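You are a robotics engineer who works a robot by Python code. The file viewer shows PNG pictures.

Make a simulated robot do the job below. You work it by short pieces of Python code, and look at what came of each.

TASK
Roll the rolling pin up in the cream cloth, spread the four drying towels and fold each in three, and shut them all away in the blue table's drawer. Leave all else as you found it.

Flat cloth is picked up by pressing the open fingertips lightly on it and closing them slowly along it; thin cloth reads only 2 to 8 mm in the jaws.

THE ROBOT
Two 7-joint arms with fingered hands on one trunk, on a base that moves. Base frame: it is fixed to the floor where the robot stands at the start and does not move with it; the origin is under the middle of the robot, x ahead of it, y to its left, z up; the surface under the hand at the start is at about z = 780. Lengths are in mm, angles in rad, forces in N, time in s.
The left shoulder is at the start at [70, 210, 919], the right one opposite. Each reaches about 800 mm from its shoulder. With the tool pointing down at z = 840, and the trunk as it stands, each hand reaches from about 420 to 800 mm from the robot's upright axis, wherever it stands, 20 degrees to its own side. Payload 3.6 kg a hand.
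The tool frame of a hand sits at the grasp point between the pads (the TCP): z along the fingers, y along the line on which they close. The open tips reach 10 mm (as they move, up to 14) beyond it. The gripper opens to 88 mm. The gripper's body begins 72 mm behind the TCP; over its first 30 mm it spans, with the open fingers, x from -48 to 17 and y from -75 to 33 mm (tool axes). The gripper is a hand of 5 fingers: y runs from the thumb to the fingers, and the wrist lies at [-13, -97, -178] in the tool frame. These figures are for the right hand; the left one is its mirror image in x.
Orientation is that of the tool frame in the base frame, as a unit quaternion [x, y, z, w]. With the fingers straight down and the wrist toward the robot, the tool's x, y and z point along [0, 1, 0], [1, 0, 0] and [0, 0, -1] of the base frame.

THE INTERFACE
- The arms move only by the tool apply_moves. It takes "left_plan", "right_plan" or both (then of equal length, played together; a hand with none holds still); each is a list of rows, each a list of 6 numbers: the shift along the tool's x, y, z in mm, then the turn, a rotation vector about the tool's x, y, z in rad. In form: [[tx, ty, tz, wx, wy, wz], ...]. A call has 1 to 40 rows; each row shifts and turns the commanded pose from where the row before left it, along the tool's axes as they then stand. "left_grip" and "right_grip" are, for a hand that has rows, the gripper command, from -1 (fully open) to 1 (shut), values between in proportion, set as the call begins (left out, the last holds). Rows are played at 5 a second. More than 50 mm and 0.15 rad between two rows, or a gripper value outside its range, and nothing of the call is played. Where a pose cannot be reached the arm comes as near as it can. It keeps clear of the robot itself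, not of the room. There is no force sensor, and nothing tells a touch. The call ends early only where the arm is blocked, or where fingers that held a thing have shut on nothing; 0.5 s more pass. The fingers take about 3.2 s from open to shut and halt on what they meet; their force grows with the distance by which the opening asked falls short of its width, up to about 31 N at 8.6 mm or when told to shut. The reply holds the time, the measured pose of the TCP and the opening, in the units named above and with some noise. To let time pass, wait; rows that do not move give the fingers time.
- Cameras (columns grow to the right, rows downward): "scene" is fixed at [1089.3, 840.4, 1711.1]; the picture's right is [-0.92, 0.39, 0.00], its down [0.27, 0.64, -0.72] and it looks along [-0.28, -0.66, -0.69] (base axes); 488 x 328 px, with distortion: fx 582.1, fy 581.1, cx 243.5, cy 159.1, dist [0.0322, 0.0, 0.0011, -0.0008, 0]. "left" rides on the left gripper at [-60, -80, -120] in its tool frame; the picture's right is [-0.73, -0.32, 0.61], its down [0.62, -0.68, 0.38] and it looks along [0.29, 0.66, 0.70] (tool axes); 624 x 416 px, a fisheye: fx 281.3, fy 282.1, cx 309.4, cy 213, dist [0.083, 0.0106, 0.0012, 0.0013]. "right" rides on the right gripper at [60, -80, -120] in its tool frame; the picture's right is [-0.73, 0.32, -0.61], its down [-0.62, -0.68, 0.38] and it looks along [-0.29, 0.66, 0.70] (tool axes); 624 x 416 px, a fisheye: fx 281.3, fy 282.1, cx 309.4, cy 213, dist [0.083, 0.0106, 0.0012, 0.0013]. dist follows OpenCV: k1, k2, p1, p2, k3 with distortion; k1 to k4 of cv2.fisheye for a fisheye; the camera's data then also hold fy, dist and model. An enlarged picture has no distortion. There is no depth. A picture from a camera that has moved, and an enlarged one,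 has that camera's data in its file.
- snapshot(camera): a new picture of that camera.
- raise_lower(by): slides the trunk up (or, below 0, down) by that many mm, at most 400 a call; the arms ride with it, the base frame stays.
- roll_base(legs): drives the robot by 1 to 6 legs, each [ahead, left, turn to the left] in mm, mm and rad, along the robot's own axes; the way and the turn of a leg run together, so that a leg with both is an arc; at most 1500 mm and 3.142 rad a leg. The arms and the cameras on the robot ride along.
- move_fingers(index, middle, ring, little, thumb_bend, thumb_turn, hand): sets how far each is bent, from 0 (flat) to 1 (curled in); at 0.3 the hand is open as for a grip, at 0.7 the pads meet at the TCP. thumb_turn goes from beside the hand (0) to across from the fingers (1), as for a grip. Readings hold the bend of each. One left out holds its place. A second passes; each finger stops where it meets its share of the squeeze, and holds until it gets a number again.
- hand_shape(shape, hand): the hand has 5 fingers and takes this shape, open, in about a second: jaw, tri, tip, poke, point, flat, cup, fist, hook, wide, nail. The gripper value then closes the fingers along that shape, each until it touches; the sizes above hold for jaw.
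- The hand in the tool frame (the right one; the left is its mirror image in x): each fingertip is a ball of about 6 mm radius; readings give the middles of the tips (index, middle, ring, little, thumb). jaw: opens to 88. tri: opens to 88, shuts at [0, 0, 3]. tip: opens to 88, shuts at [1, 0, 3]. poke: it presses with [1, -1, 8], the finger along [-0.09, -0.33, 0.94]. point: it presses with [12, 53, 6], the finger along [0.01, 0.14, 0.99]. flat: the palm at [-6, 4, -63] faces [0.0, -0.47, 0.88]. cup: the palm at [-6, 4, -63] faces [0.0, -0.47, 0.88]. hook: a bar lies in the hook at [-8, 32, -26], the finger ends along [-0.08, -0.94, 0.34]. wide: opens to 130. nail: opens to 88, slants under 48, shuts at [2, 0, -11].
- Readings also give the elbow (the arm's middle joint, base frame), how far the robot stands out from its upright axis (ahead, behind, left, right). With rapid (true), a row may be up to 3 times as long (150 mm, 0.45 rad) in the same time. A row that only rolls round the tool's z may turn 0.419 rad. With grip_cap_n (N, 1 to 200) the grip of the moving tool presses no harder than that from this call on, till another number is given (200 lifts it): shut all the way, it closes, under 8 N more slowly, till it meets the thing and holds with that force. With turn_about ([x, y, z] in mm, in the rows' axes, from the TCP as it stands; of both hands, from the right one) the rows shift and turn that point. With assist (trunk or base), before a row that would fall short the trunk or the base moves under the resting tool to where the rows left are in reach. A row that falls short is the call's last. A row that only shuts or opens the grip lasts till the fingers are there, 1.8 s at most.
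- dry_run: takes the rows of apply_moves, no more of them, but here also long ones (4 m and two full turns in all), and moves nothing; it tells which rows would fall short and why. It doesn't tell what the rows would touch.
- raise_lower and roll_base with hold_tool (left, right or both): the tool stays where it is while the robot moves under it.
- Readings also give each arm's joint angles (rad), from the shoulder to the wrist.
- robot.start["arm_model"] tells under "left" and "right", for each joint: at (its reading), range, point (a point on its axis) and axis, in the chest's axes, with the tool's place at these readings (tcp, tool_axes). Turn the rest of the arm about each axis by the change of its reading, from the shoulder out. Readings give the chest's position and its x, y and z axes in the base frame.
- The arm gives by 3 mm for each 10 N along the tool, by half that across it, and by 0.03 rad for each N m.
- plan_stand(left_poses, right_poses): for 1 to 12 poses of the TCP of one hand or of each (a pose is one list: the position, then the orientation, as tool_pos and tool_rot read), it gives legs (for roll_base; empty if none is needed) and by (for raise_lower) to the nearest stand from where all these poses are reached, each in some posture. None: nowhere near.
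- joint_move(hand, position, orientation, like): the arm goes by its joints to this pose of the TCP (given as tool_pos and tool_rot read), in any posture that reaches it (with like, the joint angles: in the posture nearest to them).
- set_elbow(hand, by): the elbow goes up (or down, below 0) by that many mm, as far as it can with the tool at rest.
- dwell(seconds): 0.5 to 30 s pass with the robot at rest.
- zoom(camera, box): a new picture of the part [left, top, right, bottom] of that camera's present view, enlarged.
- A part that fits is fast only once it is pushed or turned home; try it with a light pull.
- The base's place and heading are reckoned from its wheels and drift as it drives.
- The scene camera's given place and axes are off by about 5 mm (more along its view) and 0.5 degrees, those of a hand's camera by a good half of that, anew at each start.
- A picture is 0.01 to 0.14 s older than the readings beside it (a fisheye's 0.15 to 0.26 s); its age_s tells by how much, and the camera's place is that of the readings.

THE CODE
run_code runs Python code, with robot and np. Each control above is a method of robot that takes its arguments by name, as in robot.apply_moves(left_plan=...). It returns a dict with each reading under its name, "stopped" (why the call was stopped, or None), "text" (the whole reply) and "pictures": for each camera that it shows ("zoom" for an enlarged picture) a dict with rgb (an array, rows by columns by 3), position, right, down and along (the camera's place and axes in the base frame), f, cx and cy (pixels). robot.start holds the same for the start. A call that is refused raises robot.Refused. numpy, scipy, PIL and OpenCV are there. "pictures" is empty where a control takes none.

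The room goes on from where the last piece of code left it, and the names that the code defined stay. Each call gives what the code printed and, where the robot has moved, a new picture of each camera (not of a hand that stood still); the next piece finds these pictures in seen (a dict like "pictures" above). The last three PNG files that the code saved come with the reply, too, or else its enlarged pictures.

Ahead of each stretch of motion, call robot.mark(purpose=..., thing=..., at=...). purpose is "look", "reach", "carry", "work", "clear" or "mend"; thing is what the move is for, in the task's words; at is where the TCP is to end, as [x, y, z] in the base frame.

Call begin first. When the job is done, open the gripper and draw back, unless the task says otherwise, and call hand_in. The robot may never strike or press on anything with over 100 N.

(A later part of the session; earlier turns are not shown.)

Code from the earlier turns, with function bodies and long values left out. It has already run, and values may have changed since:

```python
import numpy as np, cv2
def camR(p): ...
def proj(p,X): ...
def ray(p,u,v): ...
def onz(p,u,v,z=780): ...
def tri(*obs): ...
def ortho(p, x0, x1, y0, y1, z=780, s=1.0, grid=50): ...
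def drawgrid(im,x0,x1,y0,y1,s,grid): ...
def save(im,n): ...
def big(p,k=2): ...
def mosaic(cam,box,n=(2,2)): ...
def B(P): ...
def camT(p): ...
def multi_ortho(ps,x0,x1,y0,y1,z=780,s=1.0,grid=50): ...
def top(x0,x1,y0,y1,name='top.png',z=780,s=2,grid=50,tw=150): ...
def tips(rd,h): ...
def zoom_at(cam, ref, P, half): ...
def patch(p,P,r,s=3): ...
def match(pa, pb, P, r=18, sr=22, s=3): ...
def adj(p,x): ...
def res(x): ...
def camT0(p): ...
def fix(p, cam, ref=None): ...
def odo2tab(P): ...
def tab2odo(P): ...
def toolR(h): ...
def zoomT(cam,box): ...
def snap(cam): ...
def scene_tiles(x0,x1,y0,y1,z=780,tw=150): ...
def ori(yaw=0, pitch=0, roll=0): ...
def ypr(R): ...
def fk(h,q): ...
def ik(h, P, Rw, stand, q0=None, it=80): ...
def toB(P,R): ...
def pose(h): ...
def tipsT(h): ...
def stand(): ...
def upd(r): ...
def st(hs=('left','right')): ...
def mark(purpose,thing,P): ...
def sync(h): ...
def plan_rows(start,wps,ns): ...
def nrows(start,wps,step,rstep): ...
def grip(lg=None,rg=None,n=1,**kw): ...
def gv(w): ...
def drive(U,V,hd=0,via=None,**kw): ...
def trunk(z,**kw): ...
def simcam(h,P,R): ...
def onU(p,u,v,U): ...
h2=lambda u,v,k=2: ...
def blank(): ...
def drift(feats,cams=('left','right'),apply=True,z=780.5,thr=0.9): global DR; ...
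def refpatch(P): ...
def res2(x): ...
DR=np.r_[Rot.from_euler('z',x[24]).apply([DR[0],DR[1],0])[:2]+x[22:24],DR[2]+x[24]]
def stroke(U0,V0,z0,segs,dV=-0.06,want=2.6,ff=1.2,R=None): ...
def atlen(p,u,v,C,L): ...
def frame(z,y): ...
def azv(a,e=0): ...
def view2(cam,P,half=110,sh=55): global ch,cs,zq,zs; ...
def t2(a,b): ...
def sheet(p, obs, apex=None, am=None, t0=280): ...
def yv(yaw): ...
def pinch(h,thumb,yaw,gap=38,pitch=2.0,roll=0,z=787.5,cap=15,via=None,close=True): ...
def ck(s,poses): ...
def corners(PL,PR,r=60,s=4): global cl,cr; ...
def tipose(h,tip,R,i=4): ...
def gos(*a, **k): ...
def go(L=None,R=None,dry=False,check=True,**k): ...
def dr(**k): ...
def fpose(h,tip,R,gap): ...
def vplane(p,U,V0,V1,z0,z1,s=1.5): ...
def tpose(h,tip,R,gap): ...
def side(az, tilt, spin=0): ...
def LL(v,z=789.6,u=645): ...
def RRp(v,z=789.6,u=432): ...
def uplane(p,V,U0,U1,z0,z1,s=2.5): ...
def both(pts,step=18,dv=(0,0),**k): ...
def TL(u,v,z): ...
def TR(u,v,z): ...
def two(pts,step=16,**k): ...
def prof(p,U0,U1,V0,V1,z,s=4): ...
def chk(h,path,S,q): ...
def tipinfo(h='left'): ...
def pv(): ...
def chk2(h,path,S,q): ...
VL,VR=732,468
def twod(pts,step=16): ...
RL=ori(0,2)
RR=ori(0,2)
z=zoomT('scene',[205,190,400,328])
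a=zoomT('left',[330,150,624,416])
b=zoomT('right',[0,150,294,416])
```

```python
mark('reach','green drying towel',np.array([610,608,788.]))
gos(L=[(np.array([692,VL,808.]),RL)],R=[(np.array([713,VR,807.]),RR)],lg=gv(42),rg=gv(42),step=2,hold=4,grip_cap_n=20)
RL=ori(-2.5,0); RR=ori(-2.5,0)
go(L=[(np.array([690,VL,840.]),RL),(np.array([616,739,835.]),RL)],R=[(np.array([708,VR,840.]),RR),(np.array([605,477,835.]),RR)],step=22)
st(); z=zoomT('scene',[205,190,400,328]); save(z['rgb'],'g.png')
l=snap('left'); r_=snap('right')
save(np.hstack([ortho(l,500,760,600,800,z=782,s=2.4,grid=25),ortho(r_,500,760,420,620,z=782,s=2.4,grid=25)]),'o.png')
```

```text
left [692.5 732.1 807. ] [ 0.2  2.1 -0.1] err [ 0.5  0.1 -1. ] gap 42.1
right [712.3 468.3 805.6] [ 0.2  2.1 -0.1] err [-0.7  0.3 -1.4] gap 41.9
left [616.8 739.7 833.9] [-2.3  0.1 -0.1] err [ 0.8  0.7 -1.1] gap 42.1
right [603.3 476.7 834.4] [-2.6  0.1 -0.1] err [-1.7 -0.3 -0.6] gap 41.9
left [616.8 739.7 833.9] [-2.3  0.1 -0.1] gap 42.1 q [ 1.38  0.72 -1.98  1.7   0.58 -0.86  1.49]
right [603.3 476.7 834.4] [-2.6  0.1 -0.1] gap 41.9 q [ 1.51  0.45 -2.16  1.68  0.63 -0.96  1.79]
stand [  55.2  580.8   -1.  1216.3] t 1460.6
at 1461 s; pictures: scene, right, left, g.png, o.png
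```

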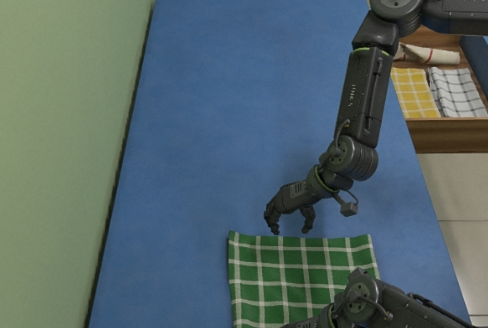

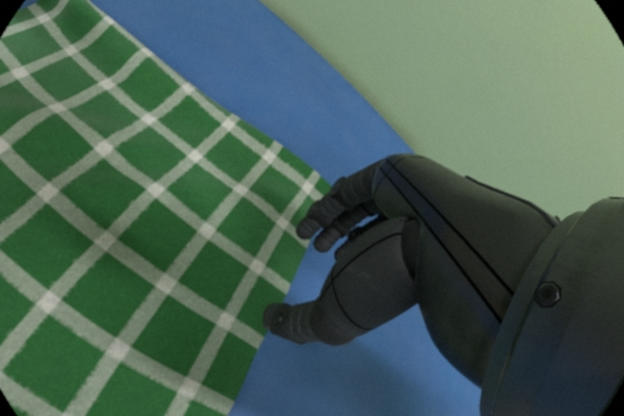

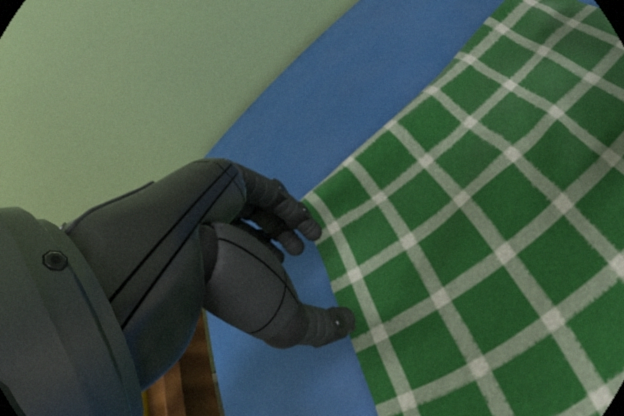

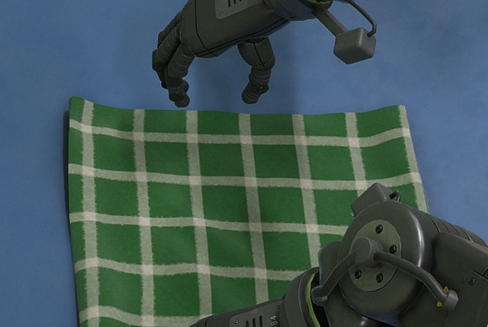

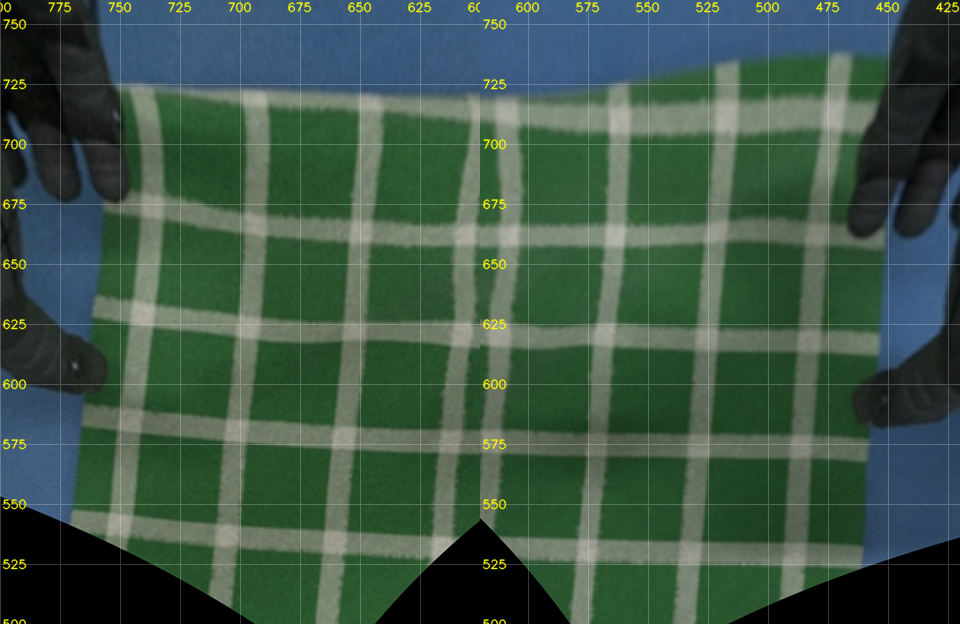

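```python
RL=ori(-4,0); RR=ori(-3,0); PL=np.array([615.5,740,788.]); PR=np.array([606,478,787.7])
go(L=[(PL+[0,0,12],RL)],R=[(PR+[0,0,12],RR)],step=16); go(L=[(PL,RL)],R=[(PR,RR)],step=4)
gos(L=[(PL+[0,0,0.3],RL)],R=[(PR+[0,0,0.3],RR)],lg=gv(13),rg=gv(13),step=2,hold=6,grip_cap_n=20)
grip(lg=1,rg=1,n=2,grip_cap_n=13)
mark('carry','green drying towel',np.array([600,608,850.]))
gos(L=[(PL+[0,0,10],RL),(PL+[-6,0,50],RL)],R=[(PR+[0,0,10],RR),(PR+[-6,0,50],RR)],step=10)
st(); pv(); z=zoomT('scene',[205,190,400,328]); save(z['rgb'],'g.png')
```

```text
left [615.4 741.  799.3] [-3.9 -0.1 -0.1] err [-0.1  1.  -0.7] gap 42.1
right [604.1 477.6 799. ] [-3.1 -0.1 -0.2] err [-1.9 -0.4 -0.7] gap 41.9
left [615.7 740.1 790. ] [-3.9 -0.1 -0.1] err [0.2 0.1 2. ] gap 42.6
right [604.1 477.9 790.5] [-3.1 -0.1 -0.1] err [-1.9 -0.1  2.8] gap 42.1
left [616.2 740.  789.6] [-3.9  0.1 -0.2] err [ 0.7 -0.   1.3] gap 6.9
right [604.8 478.  790. ] [-3.1  0.2 -0.1] err [-1.2 -0.   2. ] gap 9.2
gaps 4.1 5.8
left [609.6 740.  837.7] [-3.9 -0.1 -0.1] err [ 0.1  0.  -0.3] gap 4.1
right [598.2 477.5 837.1] [-3.1 -0.1 -0.1] err [-1.8 -0.5 -0.6] gap 2.8
left [609.6 740.  837.7] [-3.9 -0.1 -0.1] gap 4.1 q [ 1.39  0.74 -1.97  1.74  0.58 -0.86  1.46]
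right [598.2 477.5 837.1] [-3.1 -0.1 -0.1] gap 2.8 q [ 1.51  0.46 -2.14  1.71  0.63 -0.99  1.79]
stand [  55.2  580.8   -1.  1215.2] t 1468.5
at 1469 s; pictures: scene, right, left, pv.png, g.png
```

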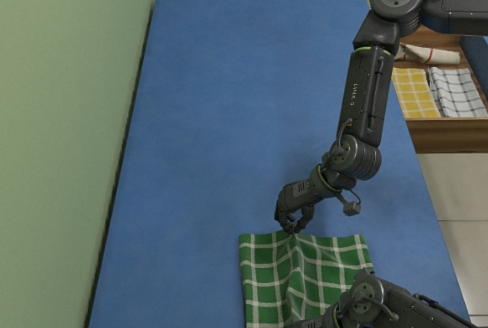

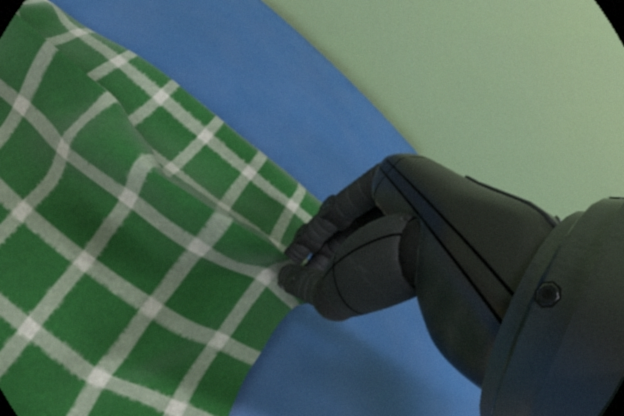

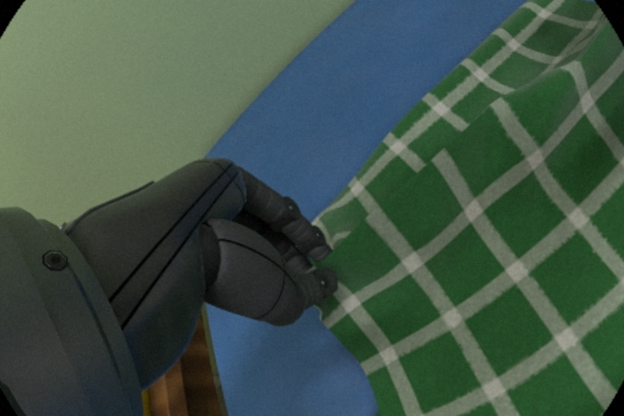

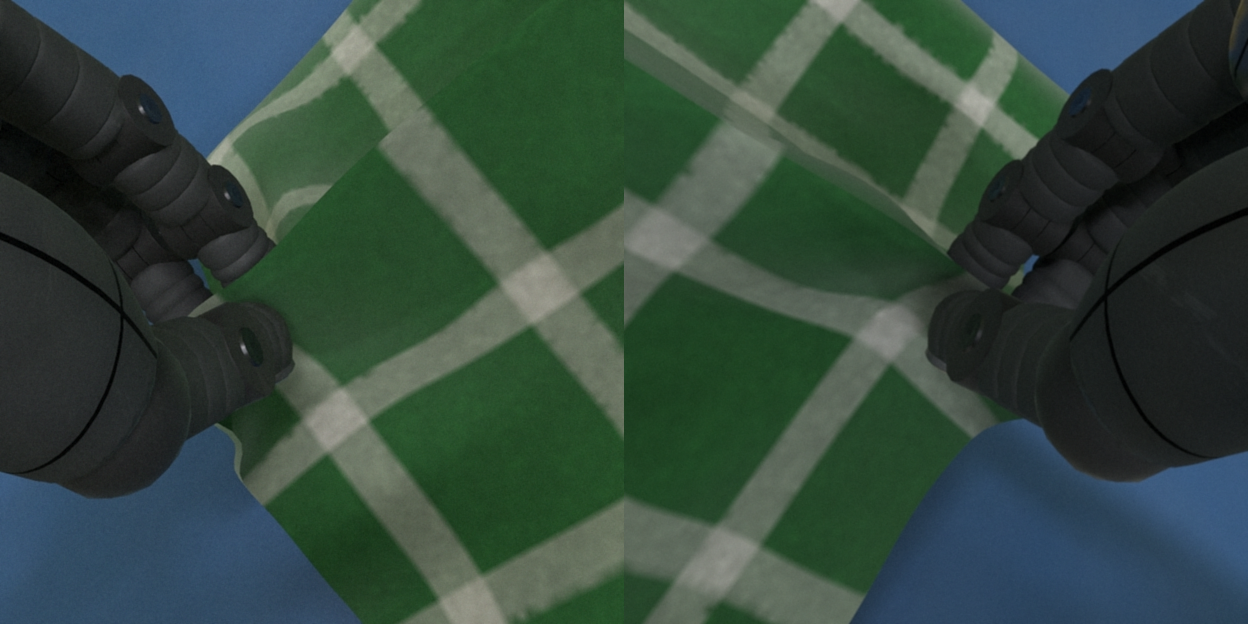

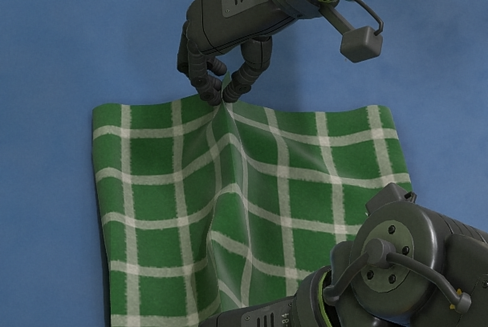

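```python
mark('carry','green drying towel',np.array([545,600,1090.]))
RL=ori(-2,6); RR=ori(0,6); VL,VR=729,464
gos(L=[(np.array([590,737,920.]),ori(-3,2)),(np.array([545,VL,1035.]),RL)],R=[(np.array([584,473,920.]),ori(-2,2)),(np.array([545,VR,1035.]),RR)],step=20)
trunk(1275); sync('left'); sync('right')
st(); pv(); z=zoomT('scene',[245,100,415,328]); save(z['rgb'],'g.png')
```

```text
left [ 545.   729.3 1034.2] [-1.9  6.1  0.1] err [-0.   0.3 -0.8] gap 4.1
right [ 543.3  464.1 1033.8] [-0.   5.8  0. ] err [-1.7  0.1 -1.2] gap 2.8
left [ 545.5  729.1 1091.6] [-1.9  6.   0.1] gap 4.1 q [ 1.77  0.95 -1.85  2.28  0.82 -1.27  1.48]
right [ 543.7  464.1 1090.5] [-0.   5.8  0. ] gap 2.8 q [ 1.96  0.7  -2.05  2.23  0.88 -1.22  1.71]
stand [  55.2  580.8   -1.  1273.1] t 1473.0
at 1474 s; pictures: scene, right, left, pv.png, g.png
```

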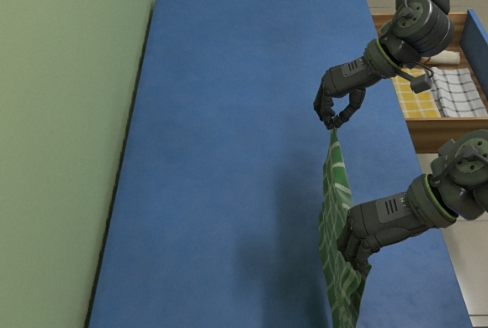

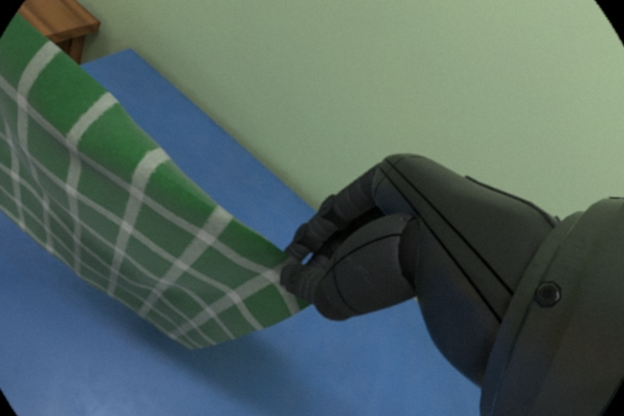

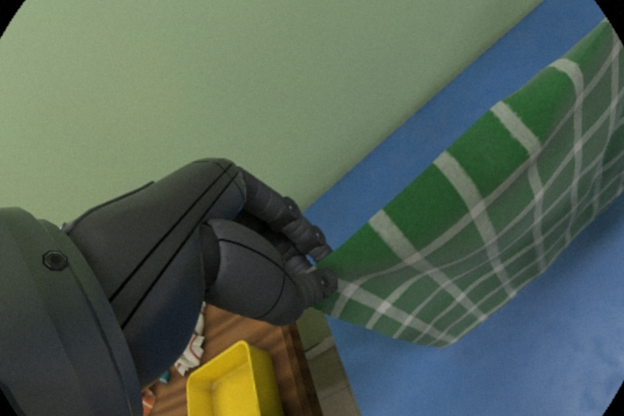

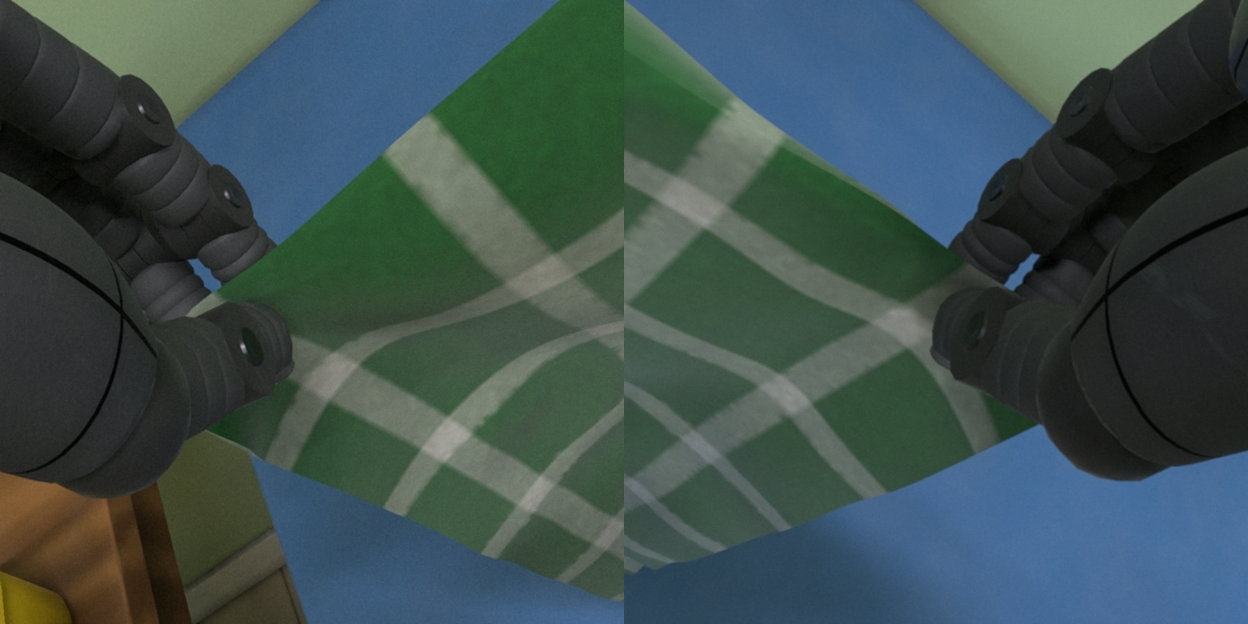

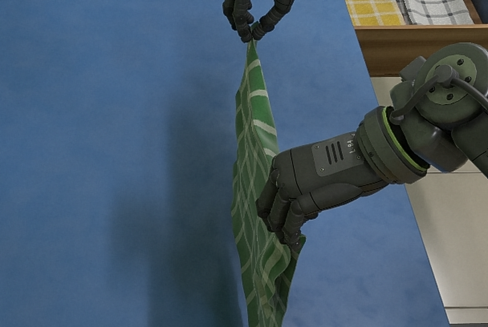

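```python
mark('carry','green drying towel',np.array([220,-178,1090.]))
drive(-270,-197,0); sync('left'); sync('right'); st()
a=zoomT('left',[430,220,624,416]); b=zoomT('right',[0,220,194,416])
oa=ortho(a,-60,330,-480,60,z=640,s=1.4,grid=50); ob=ortho(b,-60,330,-480,60,z=640,s=1.4,grid=50)
save(np.vstack([oa,ob]),'o.png')
z=zoomT('scene',[350,0,488,130]); save(z['rgb'],'z.png')
```

```text
left [ 219.5  -30.1 1092.6] [-1.9  5.9  0.2] gap 4.1 q [ 1.77  0.95 -1.85  2.28  0.83 -1.27  1.48]
right [ 217.8 -295.3 1091.5] [-0.   5.8  0. ] gap 2.5 q [ 1.96  0.71 -2.05  2.23  0.88 -1.22  1.71]
stand [-273.5 -180.4   -0.9 1273. ] t 1478.5
left [ 219.5  -30.1 1092.6] [-1.9  5.9  0.2] gap 4.1 q [ 1.77  0.95 -1.85  2.28  0.83 -1.27  1.48]
right [ 217.8 -295.3 1091.5] [-0.   5.8  0. ] gap 2.5 q [ 1.96  0.71 -2.05  2.23  0.88 -1.22  1.71]
stand [-273.5 -180.4   -0.9 1273. ] t 1478.5
at 1479 s; pictures: scene, right, left, o.png, z.png
```

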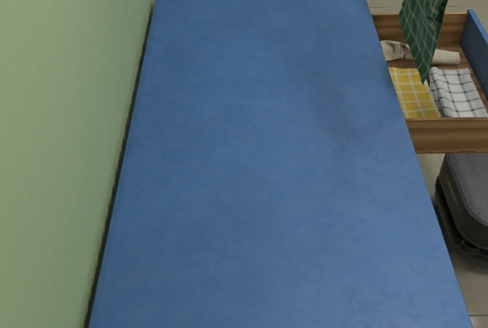

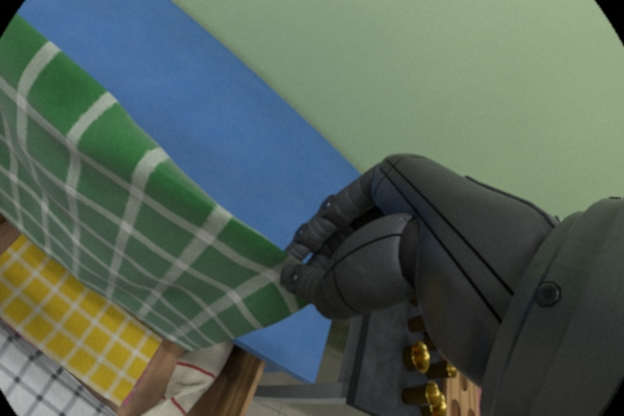

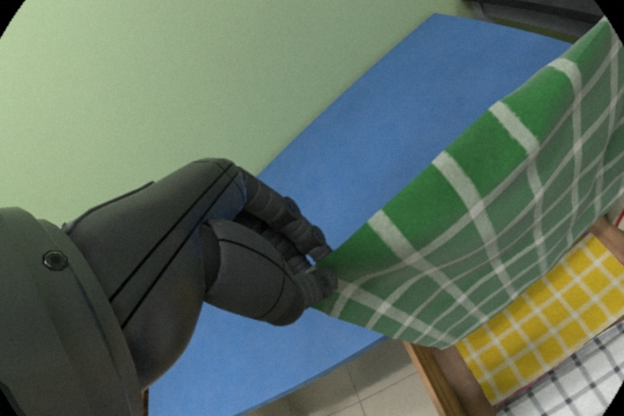

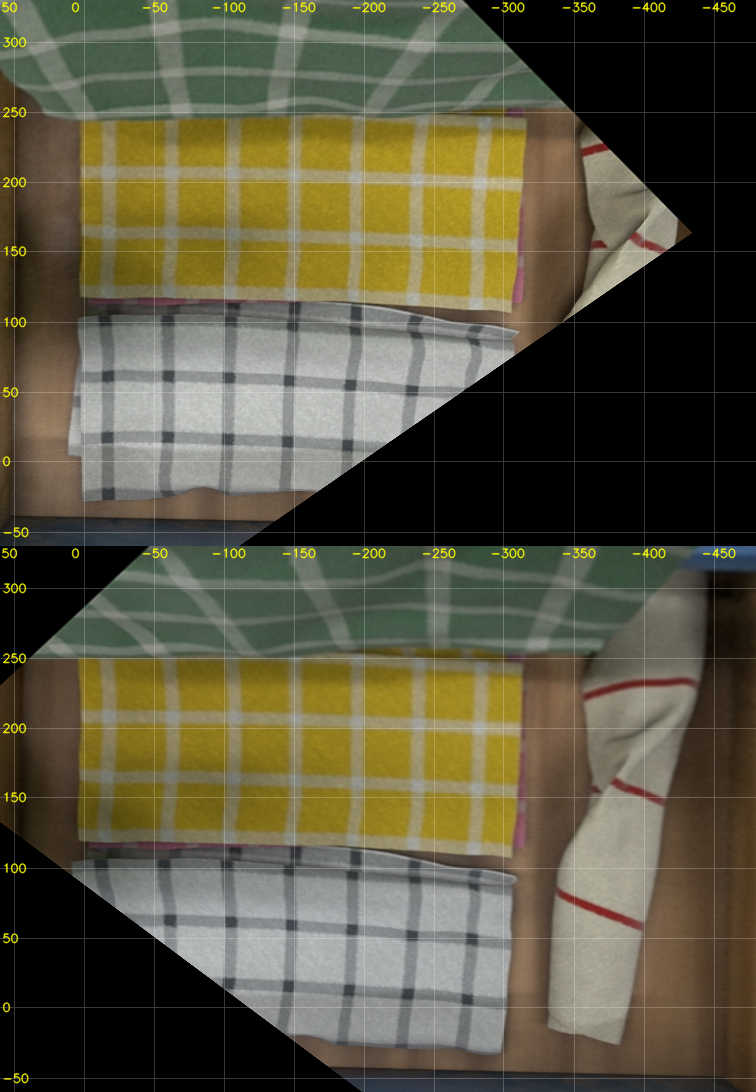

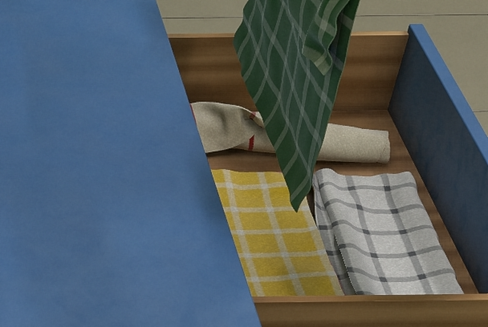

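```python
print(DR); st()
if abs(tipsT('left')[4][1]+30)<8:
    DR[:2]+=np.array([8.,-24.]); sync('left'); sync('right')
st()
z=zoomT('scene',[390,0,460,90]); save(z['rgb'],'z.png')
a=zoomT('left',[420,220,624,370]); b=zoomT('right',[0,220,204,370])
save(np.hstack([a['rgb'],b['rgb']]),'h.png')
```

```text
[18.329 20.334  0.021]
left [ 219.5  -30.1 1092.6] [-1.9  5.9  0.2] gap 4.1 q [ 1.77  0.95 -1.85  2.28  0.83 -1.27  1.48]
right [ 217.8 -295.3 1091.5] [-0.   5.8  0. ] gap 2.5 q [ 1.96  0.71 -2.05  2.23  0.88 -1.22  1.71]
stand [-273.5 -180.4   -0.9 1273. ] t 1478.5
left [ 227.5  -54.1 1092.6] [-1.9  5.9  0.2] gap 4.1 q [ 1.77  0.95 -1.85  2.28  0.83 -1.27  1.48]
right [ 225.8 -319.3 1091.5] [-0.   5.8  0. ] gap 2.5 q [ 1.96  0.71 -2.05  2.23  0.88 -1.22  1.71]
stand [-265.5 -204.4   -0.9 1273. ] t 1478.5
at 1480 s; pictures: z.png, h.png
```

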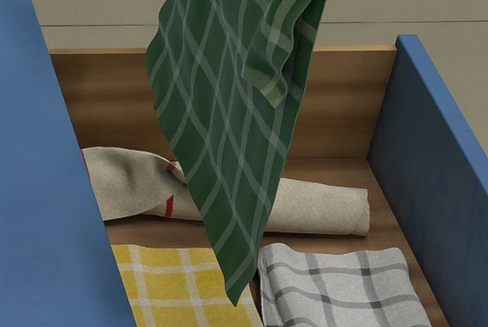

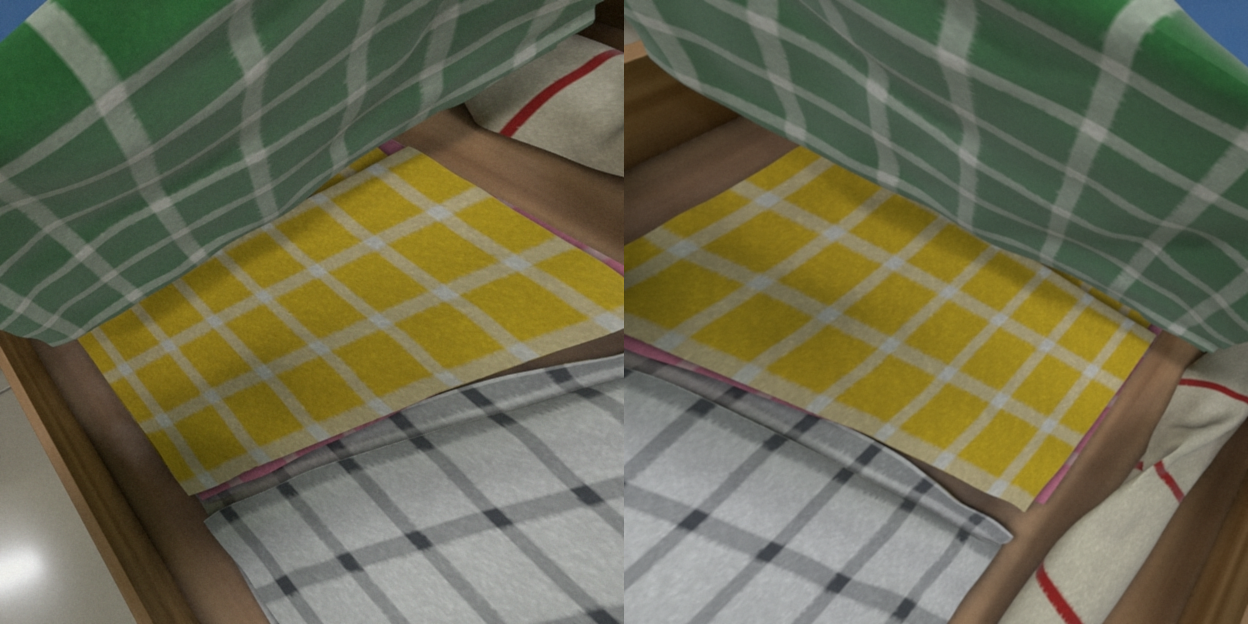

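```python
st()
mark('work','green drying towel: fold in three on the pile',np.array([138,-178,660.]))
VL,VR=-46,-311; RL=ori(-2,3); RR=ori(0,3)
two([(175,1030,175,1030),(128,955,128,955),(120,930,120,930)],step=14)
two([(120,920,120,920),(140,910,140,910),(168,886,168,886)],step=8)
st()
a=zoomT('left',[400,220,624,416]); b=zoomT('right',[0,220,224,416])
save(np.hstack([a['rgb'],b['rgb']]),'h.png')
z=zoomT('scene',[375,20,470,125]); save(z['rgb'],'z.png')
```

```text
left [ 227.5  -54.1 1092.6] [-1.9  5.9  0.2] gap 4.1 q [ 1.77  0.95 -1.85  2.28  0.83 -1.27  1.48]
right [ 225.8 -319.3 1091.5] [-0.   5.8  0. ] gap 2.5 q [ 1.96  0.71 -2.05  2.23  0.88 -1.22  1.71]
stand [-265.5 -204.4   -0.9 1273. ] t 1478.5
left [120.9 -43.7 929.6] [-1.8  2.8  0.1] err [ 0.9  2.3 -0.4] gap 4.1
right [ 120.5 -308.   930.2] [-0.1  3.  -0. ] err [0.5 3.  0.2] gap 2.5
left [168.5 -44.4 886.1] [-1.9  3.2  0.1] err [0.5 1.6 0.1] gap 4.1
right [ 168.4 -308.7  886.1] [-0.1  3.  -0. ] err [0.4 2.3 0.1] gap 2.5
left [168.5 -44.4 886.1] [-1.9  3.2  0.1] gap 4.1 q [ 1.3   0.88 -2.08  2.18  0.19 -1.17  1.8 ]
right [ 168.4 -308.7  886.1] [-0.1  3.  -0. ] gap 2.5 q [ 1.48  0.56 -2.27  2.11  0.31 -1.24  2.06]
stand [-265.3 -203.9   -0.9 1273. ] t 1487.0
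at 1488 s; pictures: scene, right, left, h.png, z.png
```

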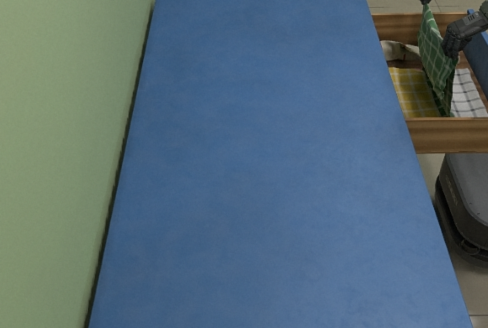

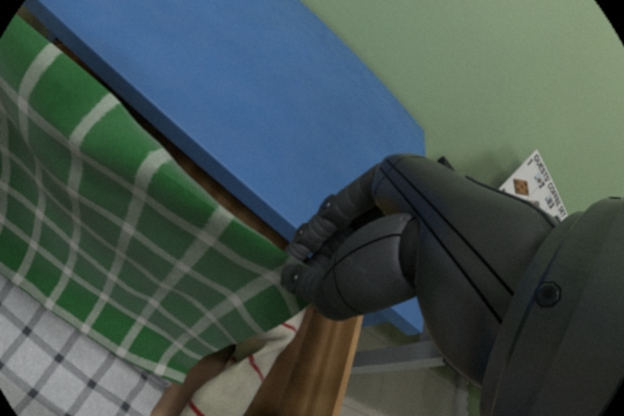

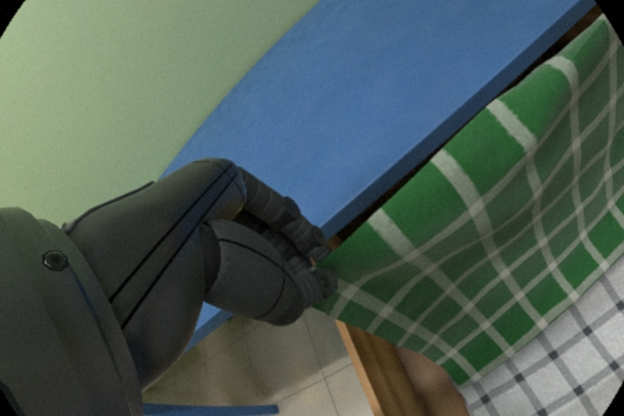

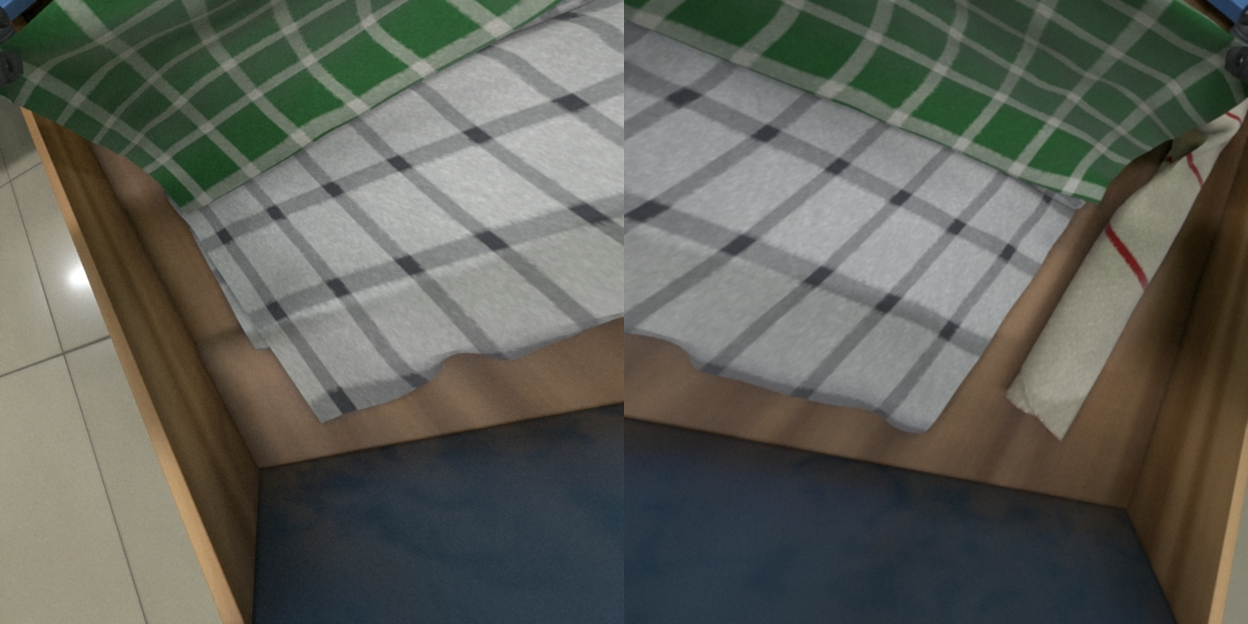

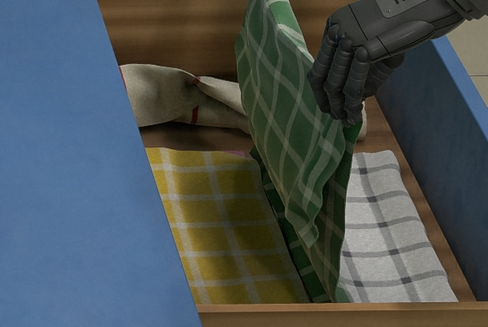

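```python
mark('mend','green drying towel: free the tucked hem',np.array([248,-178,930.]))
RL=ori(-2,6); RR=ori(0,6); VL,VR=-47,-313
two([(160,915,160,915),(175,948,175,948),(225,950,225,950),(246,934,246,934)],step=12)
st()
z=zoomT('scene',[360,0,470,125]); save(z['rgb'],'z.png')
save(uplane(z,-22,120,330,620,960,s=2.5),'u.png')
```

```text
left [247.  -45.8 934.3] [-2.  6.  0.] err [1.  1.2 0.3] gap 4.1
right [ 246.6 -310.5  934.6] [-0.1  5.8 -0.1] err [0.6 2.5 0.6] gap 2.5
left [247.  -45.8 934.3] [-2.  6.  0.] gap 4.1 q [ 1.45  0.84 -2.02  2.04  0.38 -1.06  1.68]
right [ 246.6 -310.5  934.6] [-0.1  5.8 -0.1] gap 2.5 q [ 1.62  0.55 -2.21  1.98  0.47 -1.1   1.93]
stand [-265.3 -203.9   -0.9 1272.8] t 1491.2
at 1491 s; pictures: scene, right, left, z.png, u.png
```

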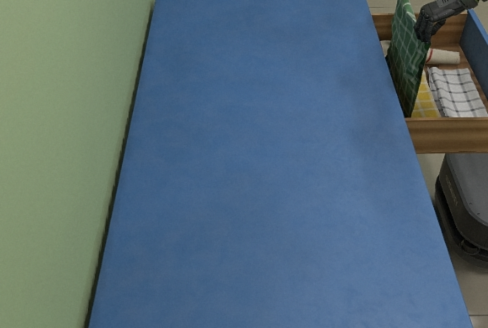

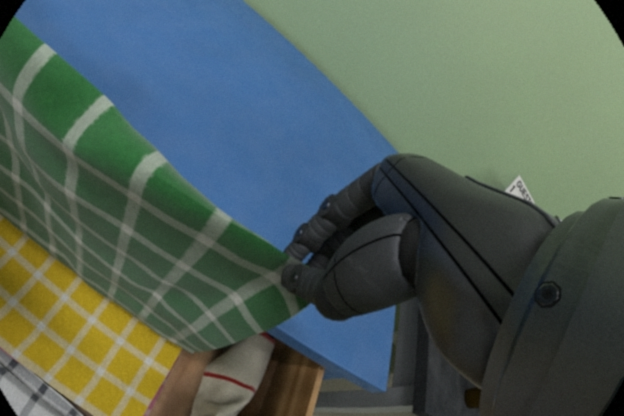

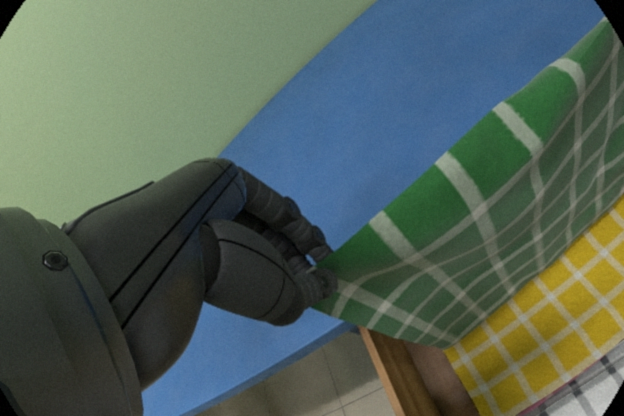

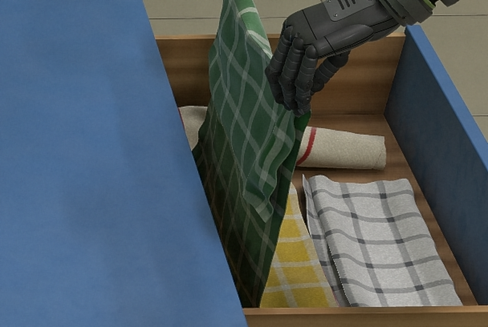

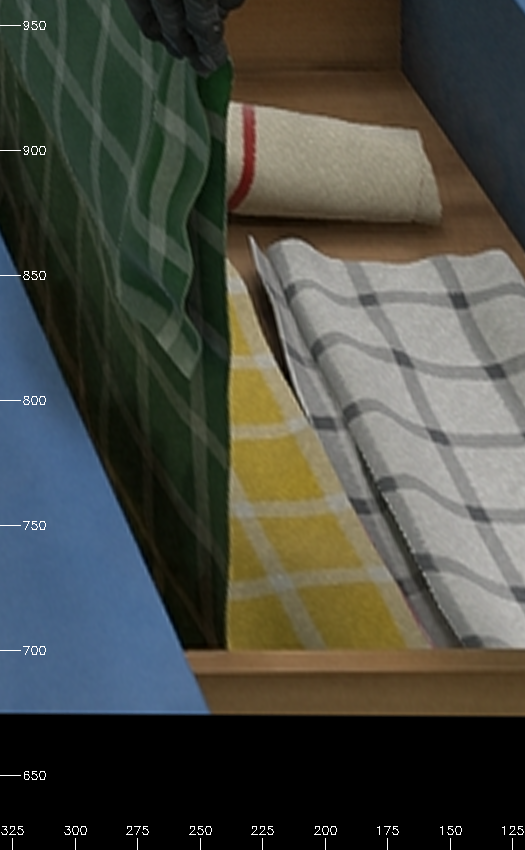

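```python
mark('work','green drying towel: fold in three on the pile',np.array([248,-178,662.]))
two([(250,921,250,921),(238,905,238,905)],step=8)
two([(118,787,118,787)],step=13)
st()
z=zoomT('scene',[375,10,480,125]); save(z['rgb'],'z.png')
a=zoomT('left',[380,200,624,416]); b=zoomT('right',[0,200,244,416])
save(np.hstack([a['rgb'],b['rgb']]),'h.png')
```

```text
left [238.8 -46.  905.3] [-2.   6.1 -0. ] err [0.8 1.  0.3] gap 4.1
right [ 238.6 -310.8  905.5] [-0.1  5.9 -0.2] err [0.6 2.2 0.5] gap 2.5
left [119.3 -45.  786.3] [-1.9  6.1 -0. ] err [ 1.3  2.  -0.7] gap 4.1
right [ 119.2 -310.4  786.6] [-0.1  5.8 -0.1] err [ 1.2  2.6 -0.4] gap 2.5
left [119.3 -45.  786.3] [-1.9  6.1 -0. ] gap 4.1 q [ 0.99  0.79 -2.13  2.   -0.18 -1.19  2.01]
right [ 119.2 -310.4  786.6] [-0.1  5.8 -0.1] gap 2.5 q [ 1.    0.59 -2.12  1.94 -0.08 -1.31  2.03]
stand [-265.3 -203.9   -0.9 1272.9] t 1496.8
at 1497 s; pictures: scene, right, left, z.png, h.png
```

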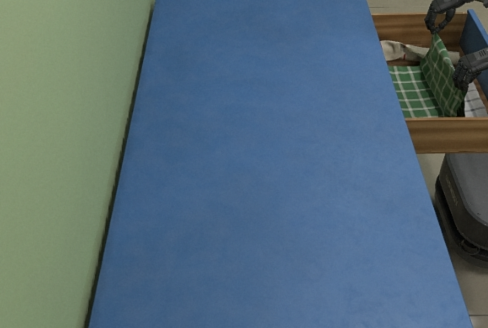

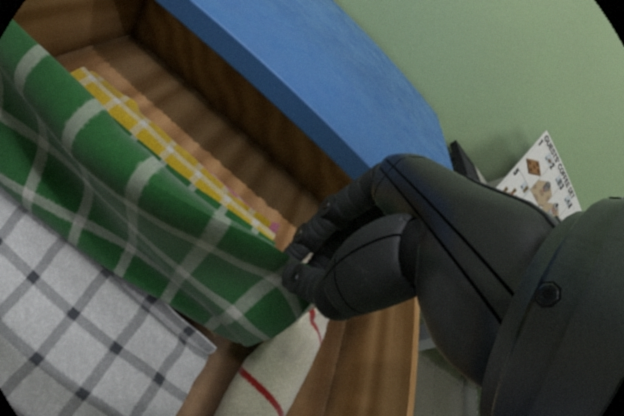

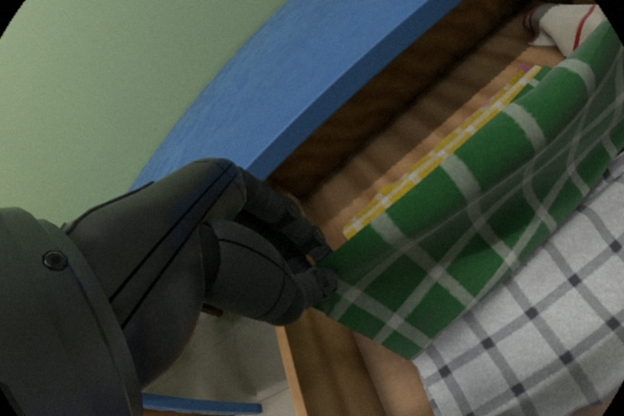

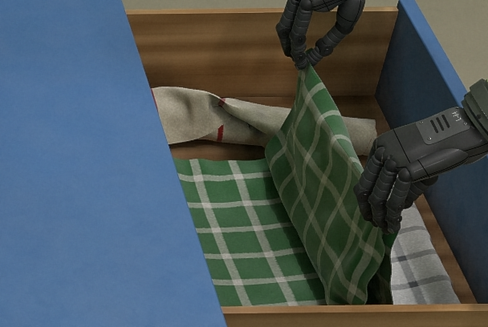

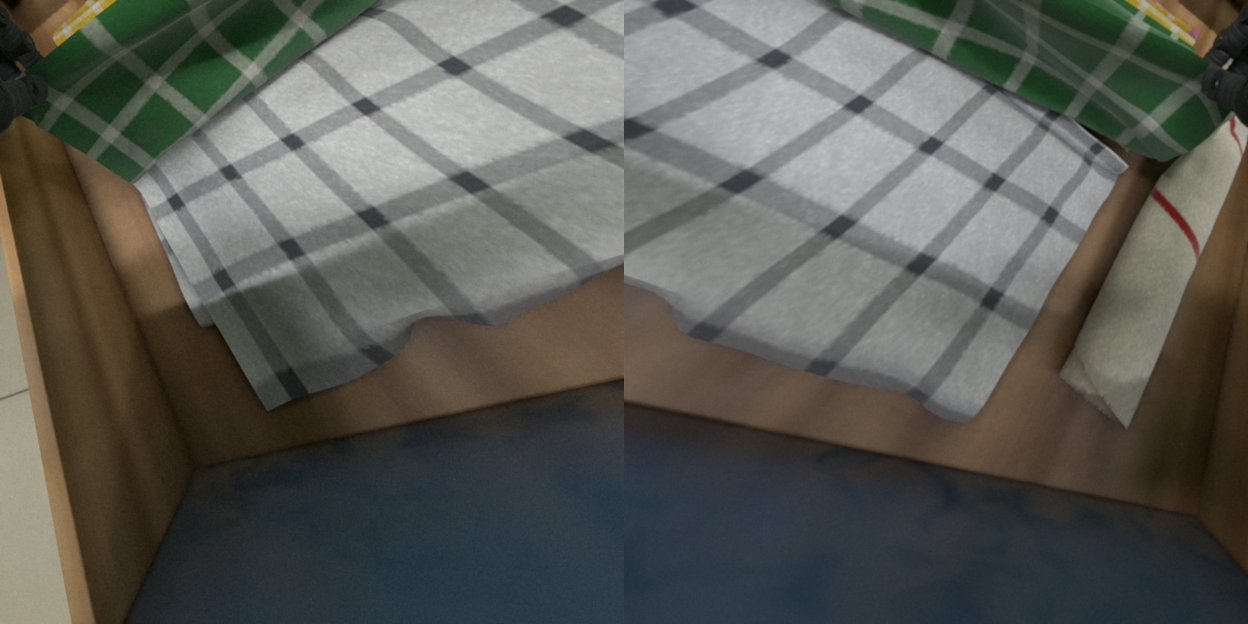

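```python
z=zoomT('scene',[415,55,475,125]); save(z['rgb'],'z.png')
a=zoomT('left',[330,40,600,260]); b=zoomT('right',[40,50,300,260])
save(np.vstack([ortho(a,150,330,-380,40,z=645,s=1.8),ortho(b,150,330,-380,40,z=645,s=1.8)]),'o.png')
s=zoomT('scene',[375,40,470,125]); save(ortho(s,80,260,-380,-80,z=645,s=2.6,grid=25),'s.png')
```

```text
at 1497 s; pictures: z.png, o.png, s.png
```

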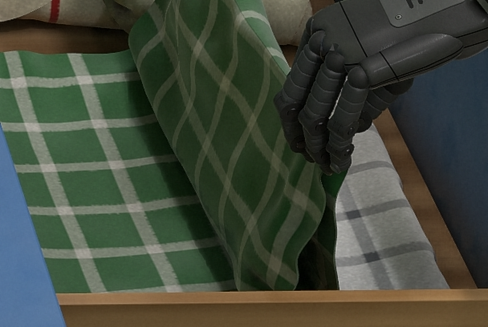

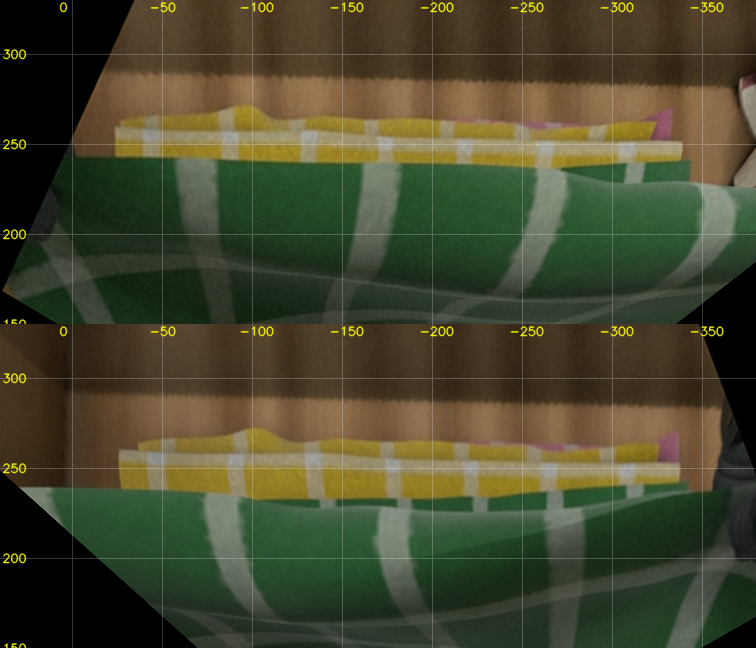

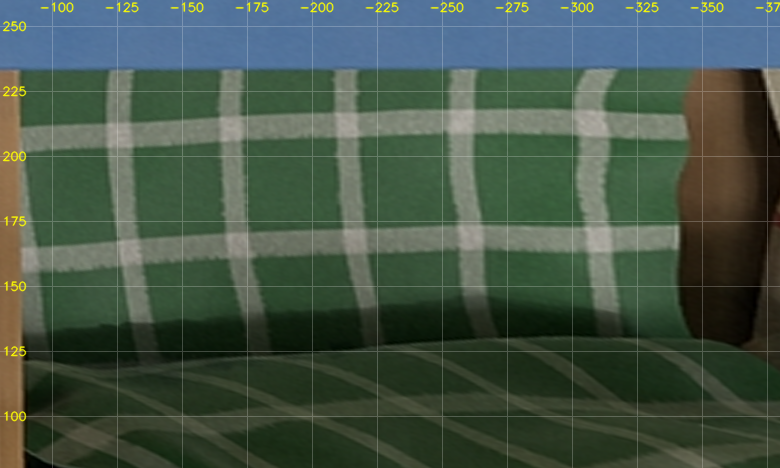

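```python
RL=ori(-2,10); RR=ori(0,10)
two([(136,773,136,773),(239,664,239,664)],step=11)
st()
z=zoomT('scene',[370,25,475,125]); save(z['rgb'],'z.png')
a=zoomT('left',[280,150,624,416]); b=zoomT('right',[0,150,344,416])
save(np.hstack([a['rgb'],b['rgb']]),'h.png')
```

```text
left [240.3 -45.1 665. ] [-2.  10.  -0.1] err [1.3 1.9 1. ] gap 4.1
right [ 240.2 -310.9  664.7] [-0.1  9.9 -0.2] err [1.2 2.1 0.7] gap 2.5
left [240.3 -45.1 665. ] [-2.  10.  -0.1] gap 4.1 q [ 0.83  0.42 -2.05  1.09 -0.3  -0.72  2.22]
right [ 240.2 -310.9  664.7] [-0.1  9.9 -0.2] gap 2.5 q [ 0.79  0.27 -1.99  1.01 -0.2  -0.77  2.11]
stand [-265.4 -203.9   -0.9 1273.6] t 1501.1
at 1501 s; pictures: scene, right, left, z.png, h.png
```

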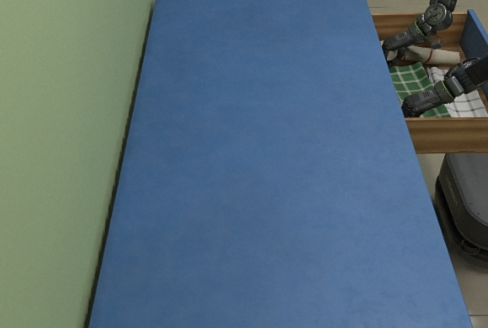

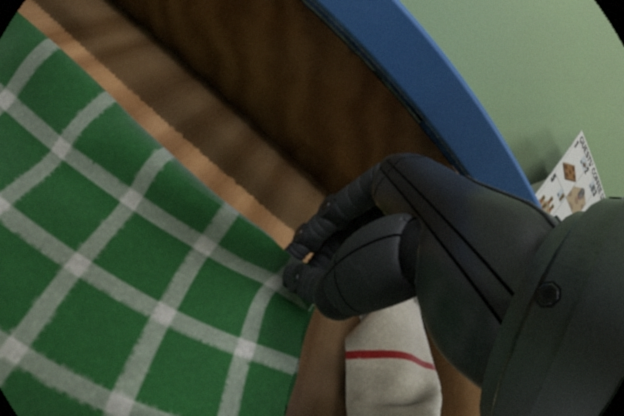

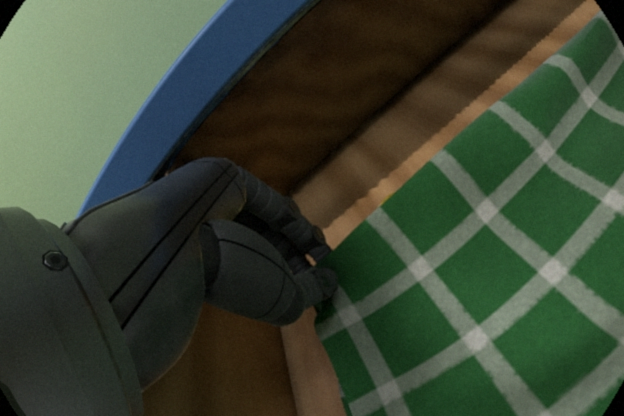

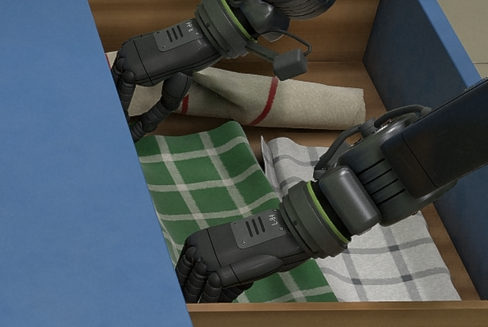

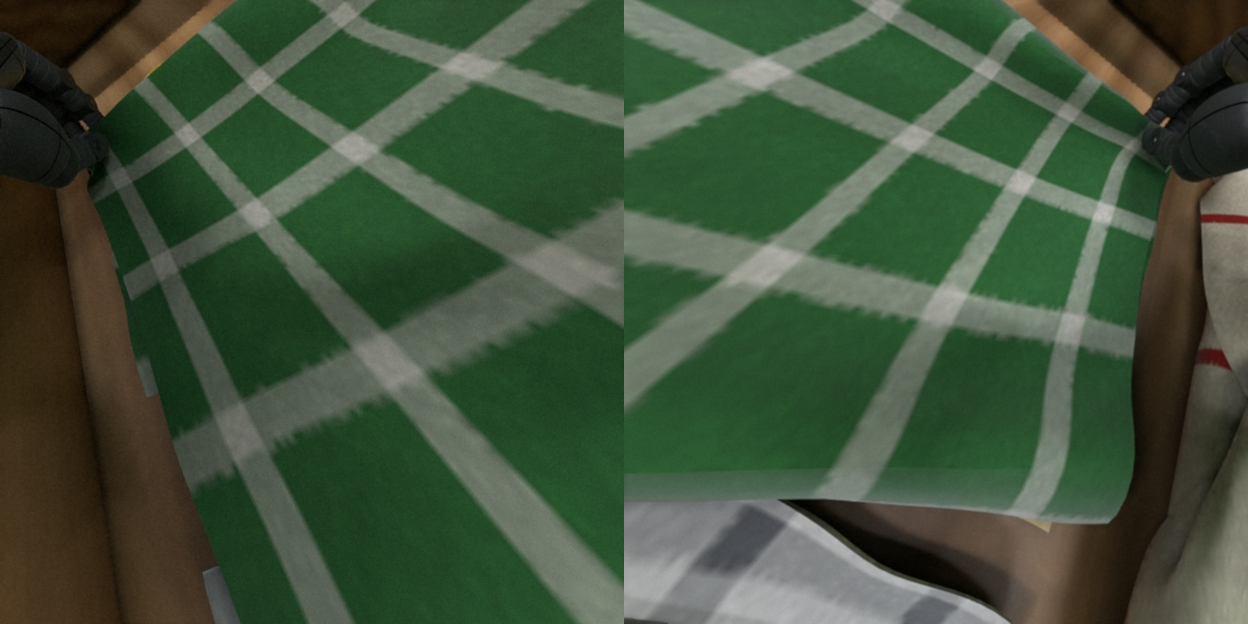

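```python
save(np.vstack([ortho(a,80,290,-380,40,z=651,s=1.8,grid=25),ortho(b,80,290,-380,40,z=651,s=1.8,grid=25)]),'o.png')
save(ortho(z,60,260,-380,-80,z=651,s=2.4,grid=25),'s.png')
```

```text
at 1501 s; pictures: o.png, s.png
```

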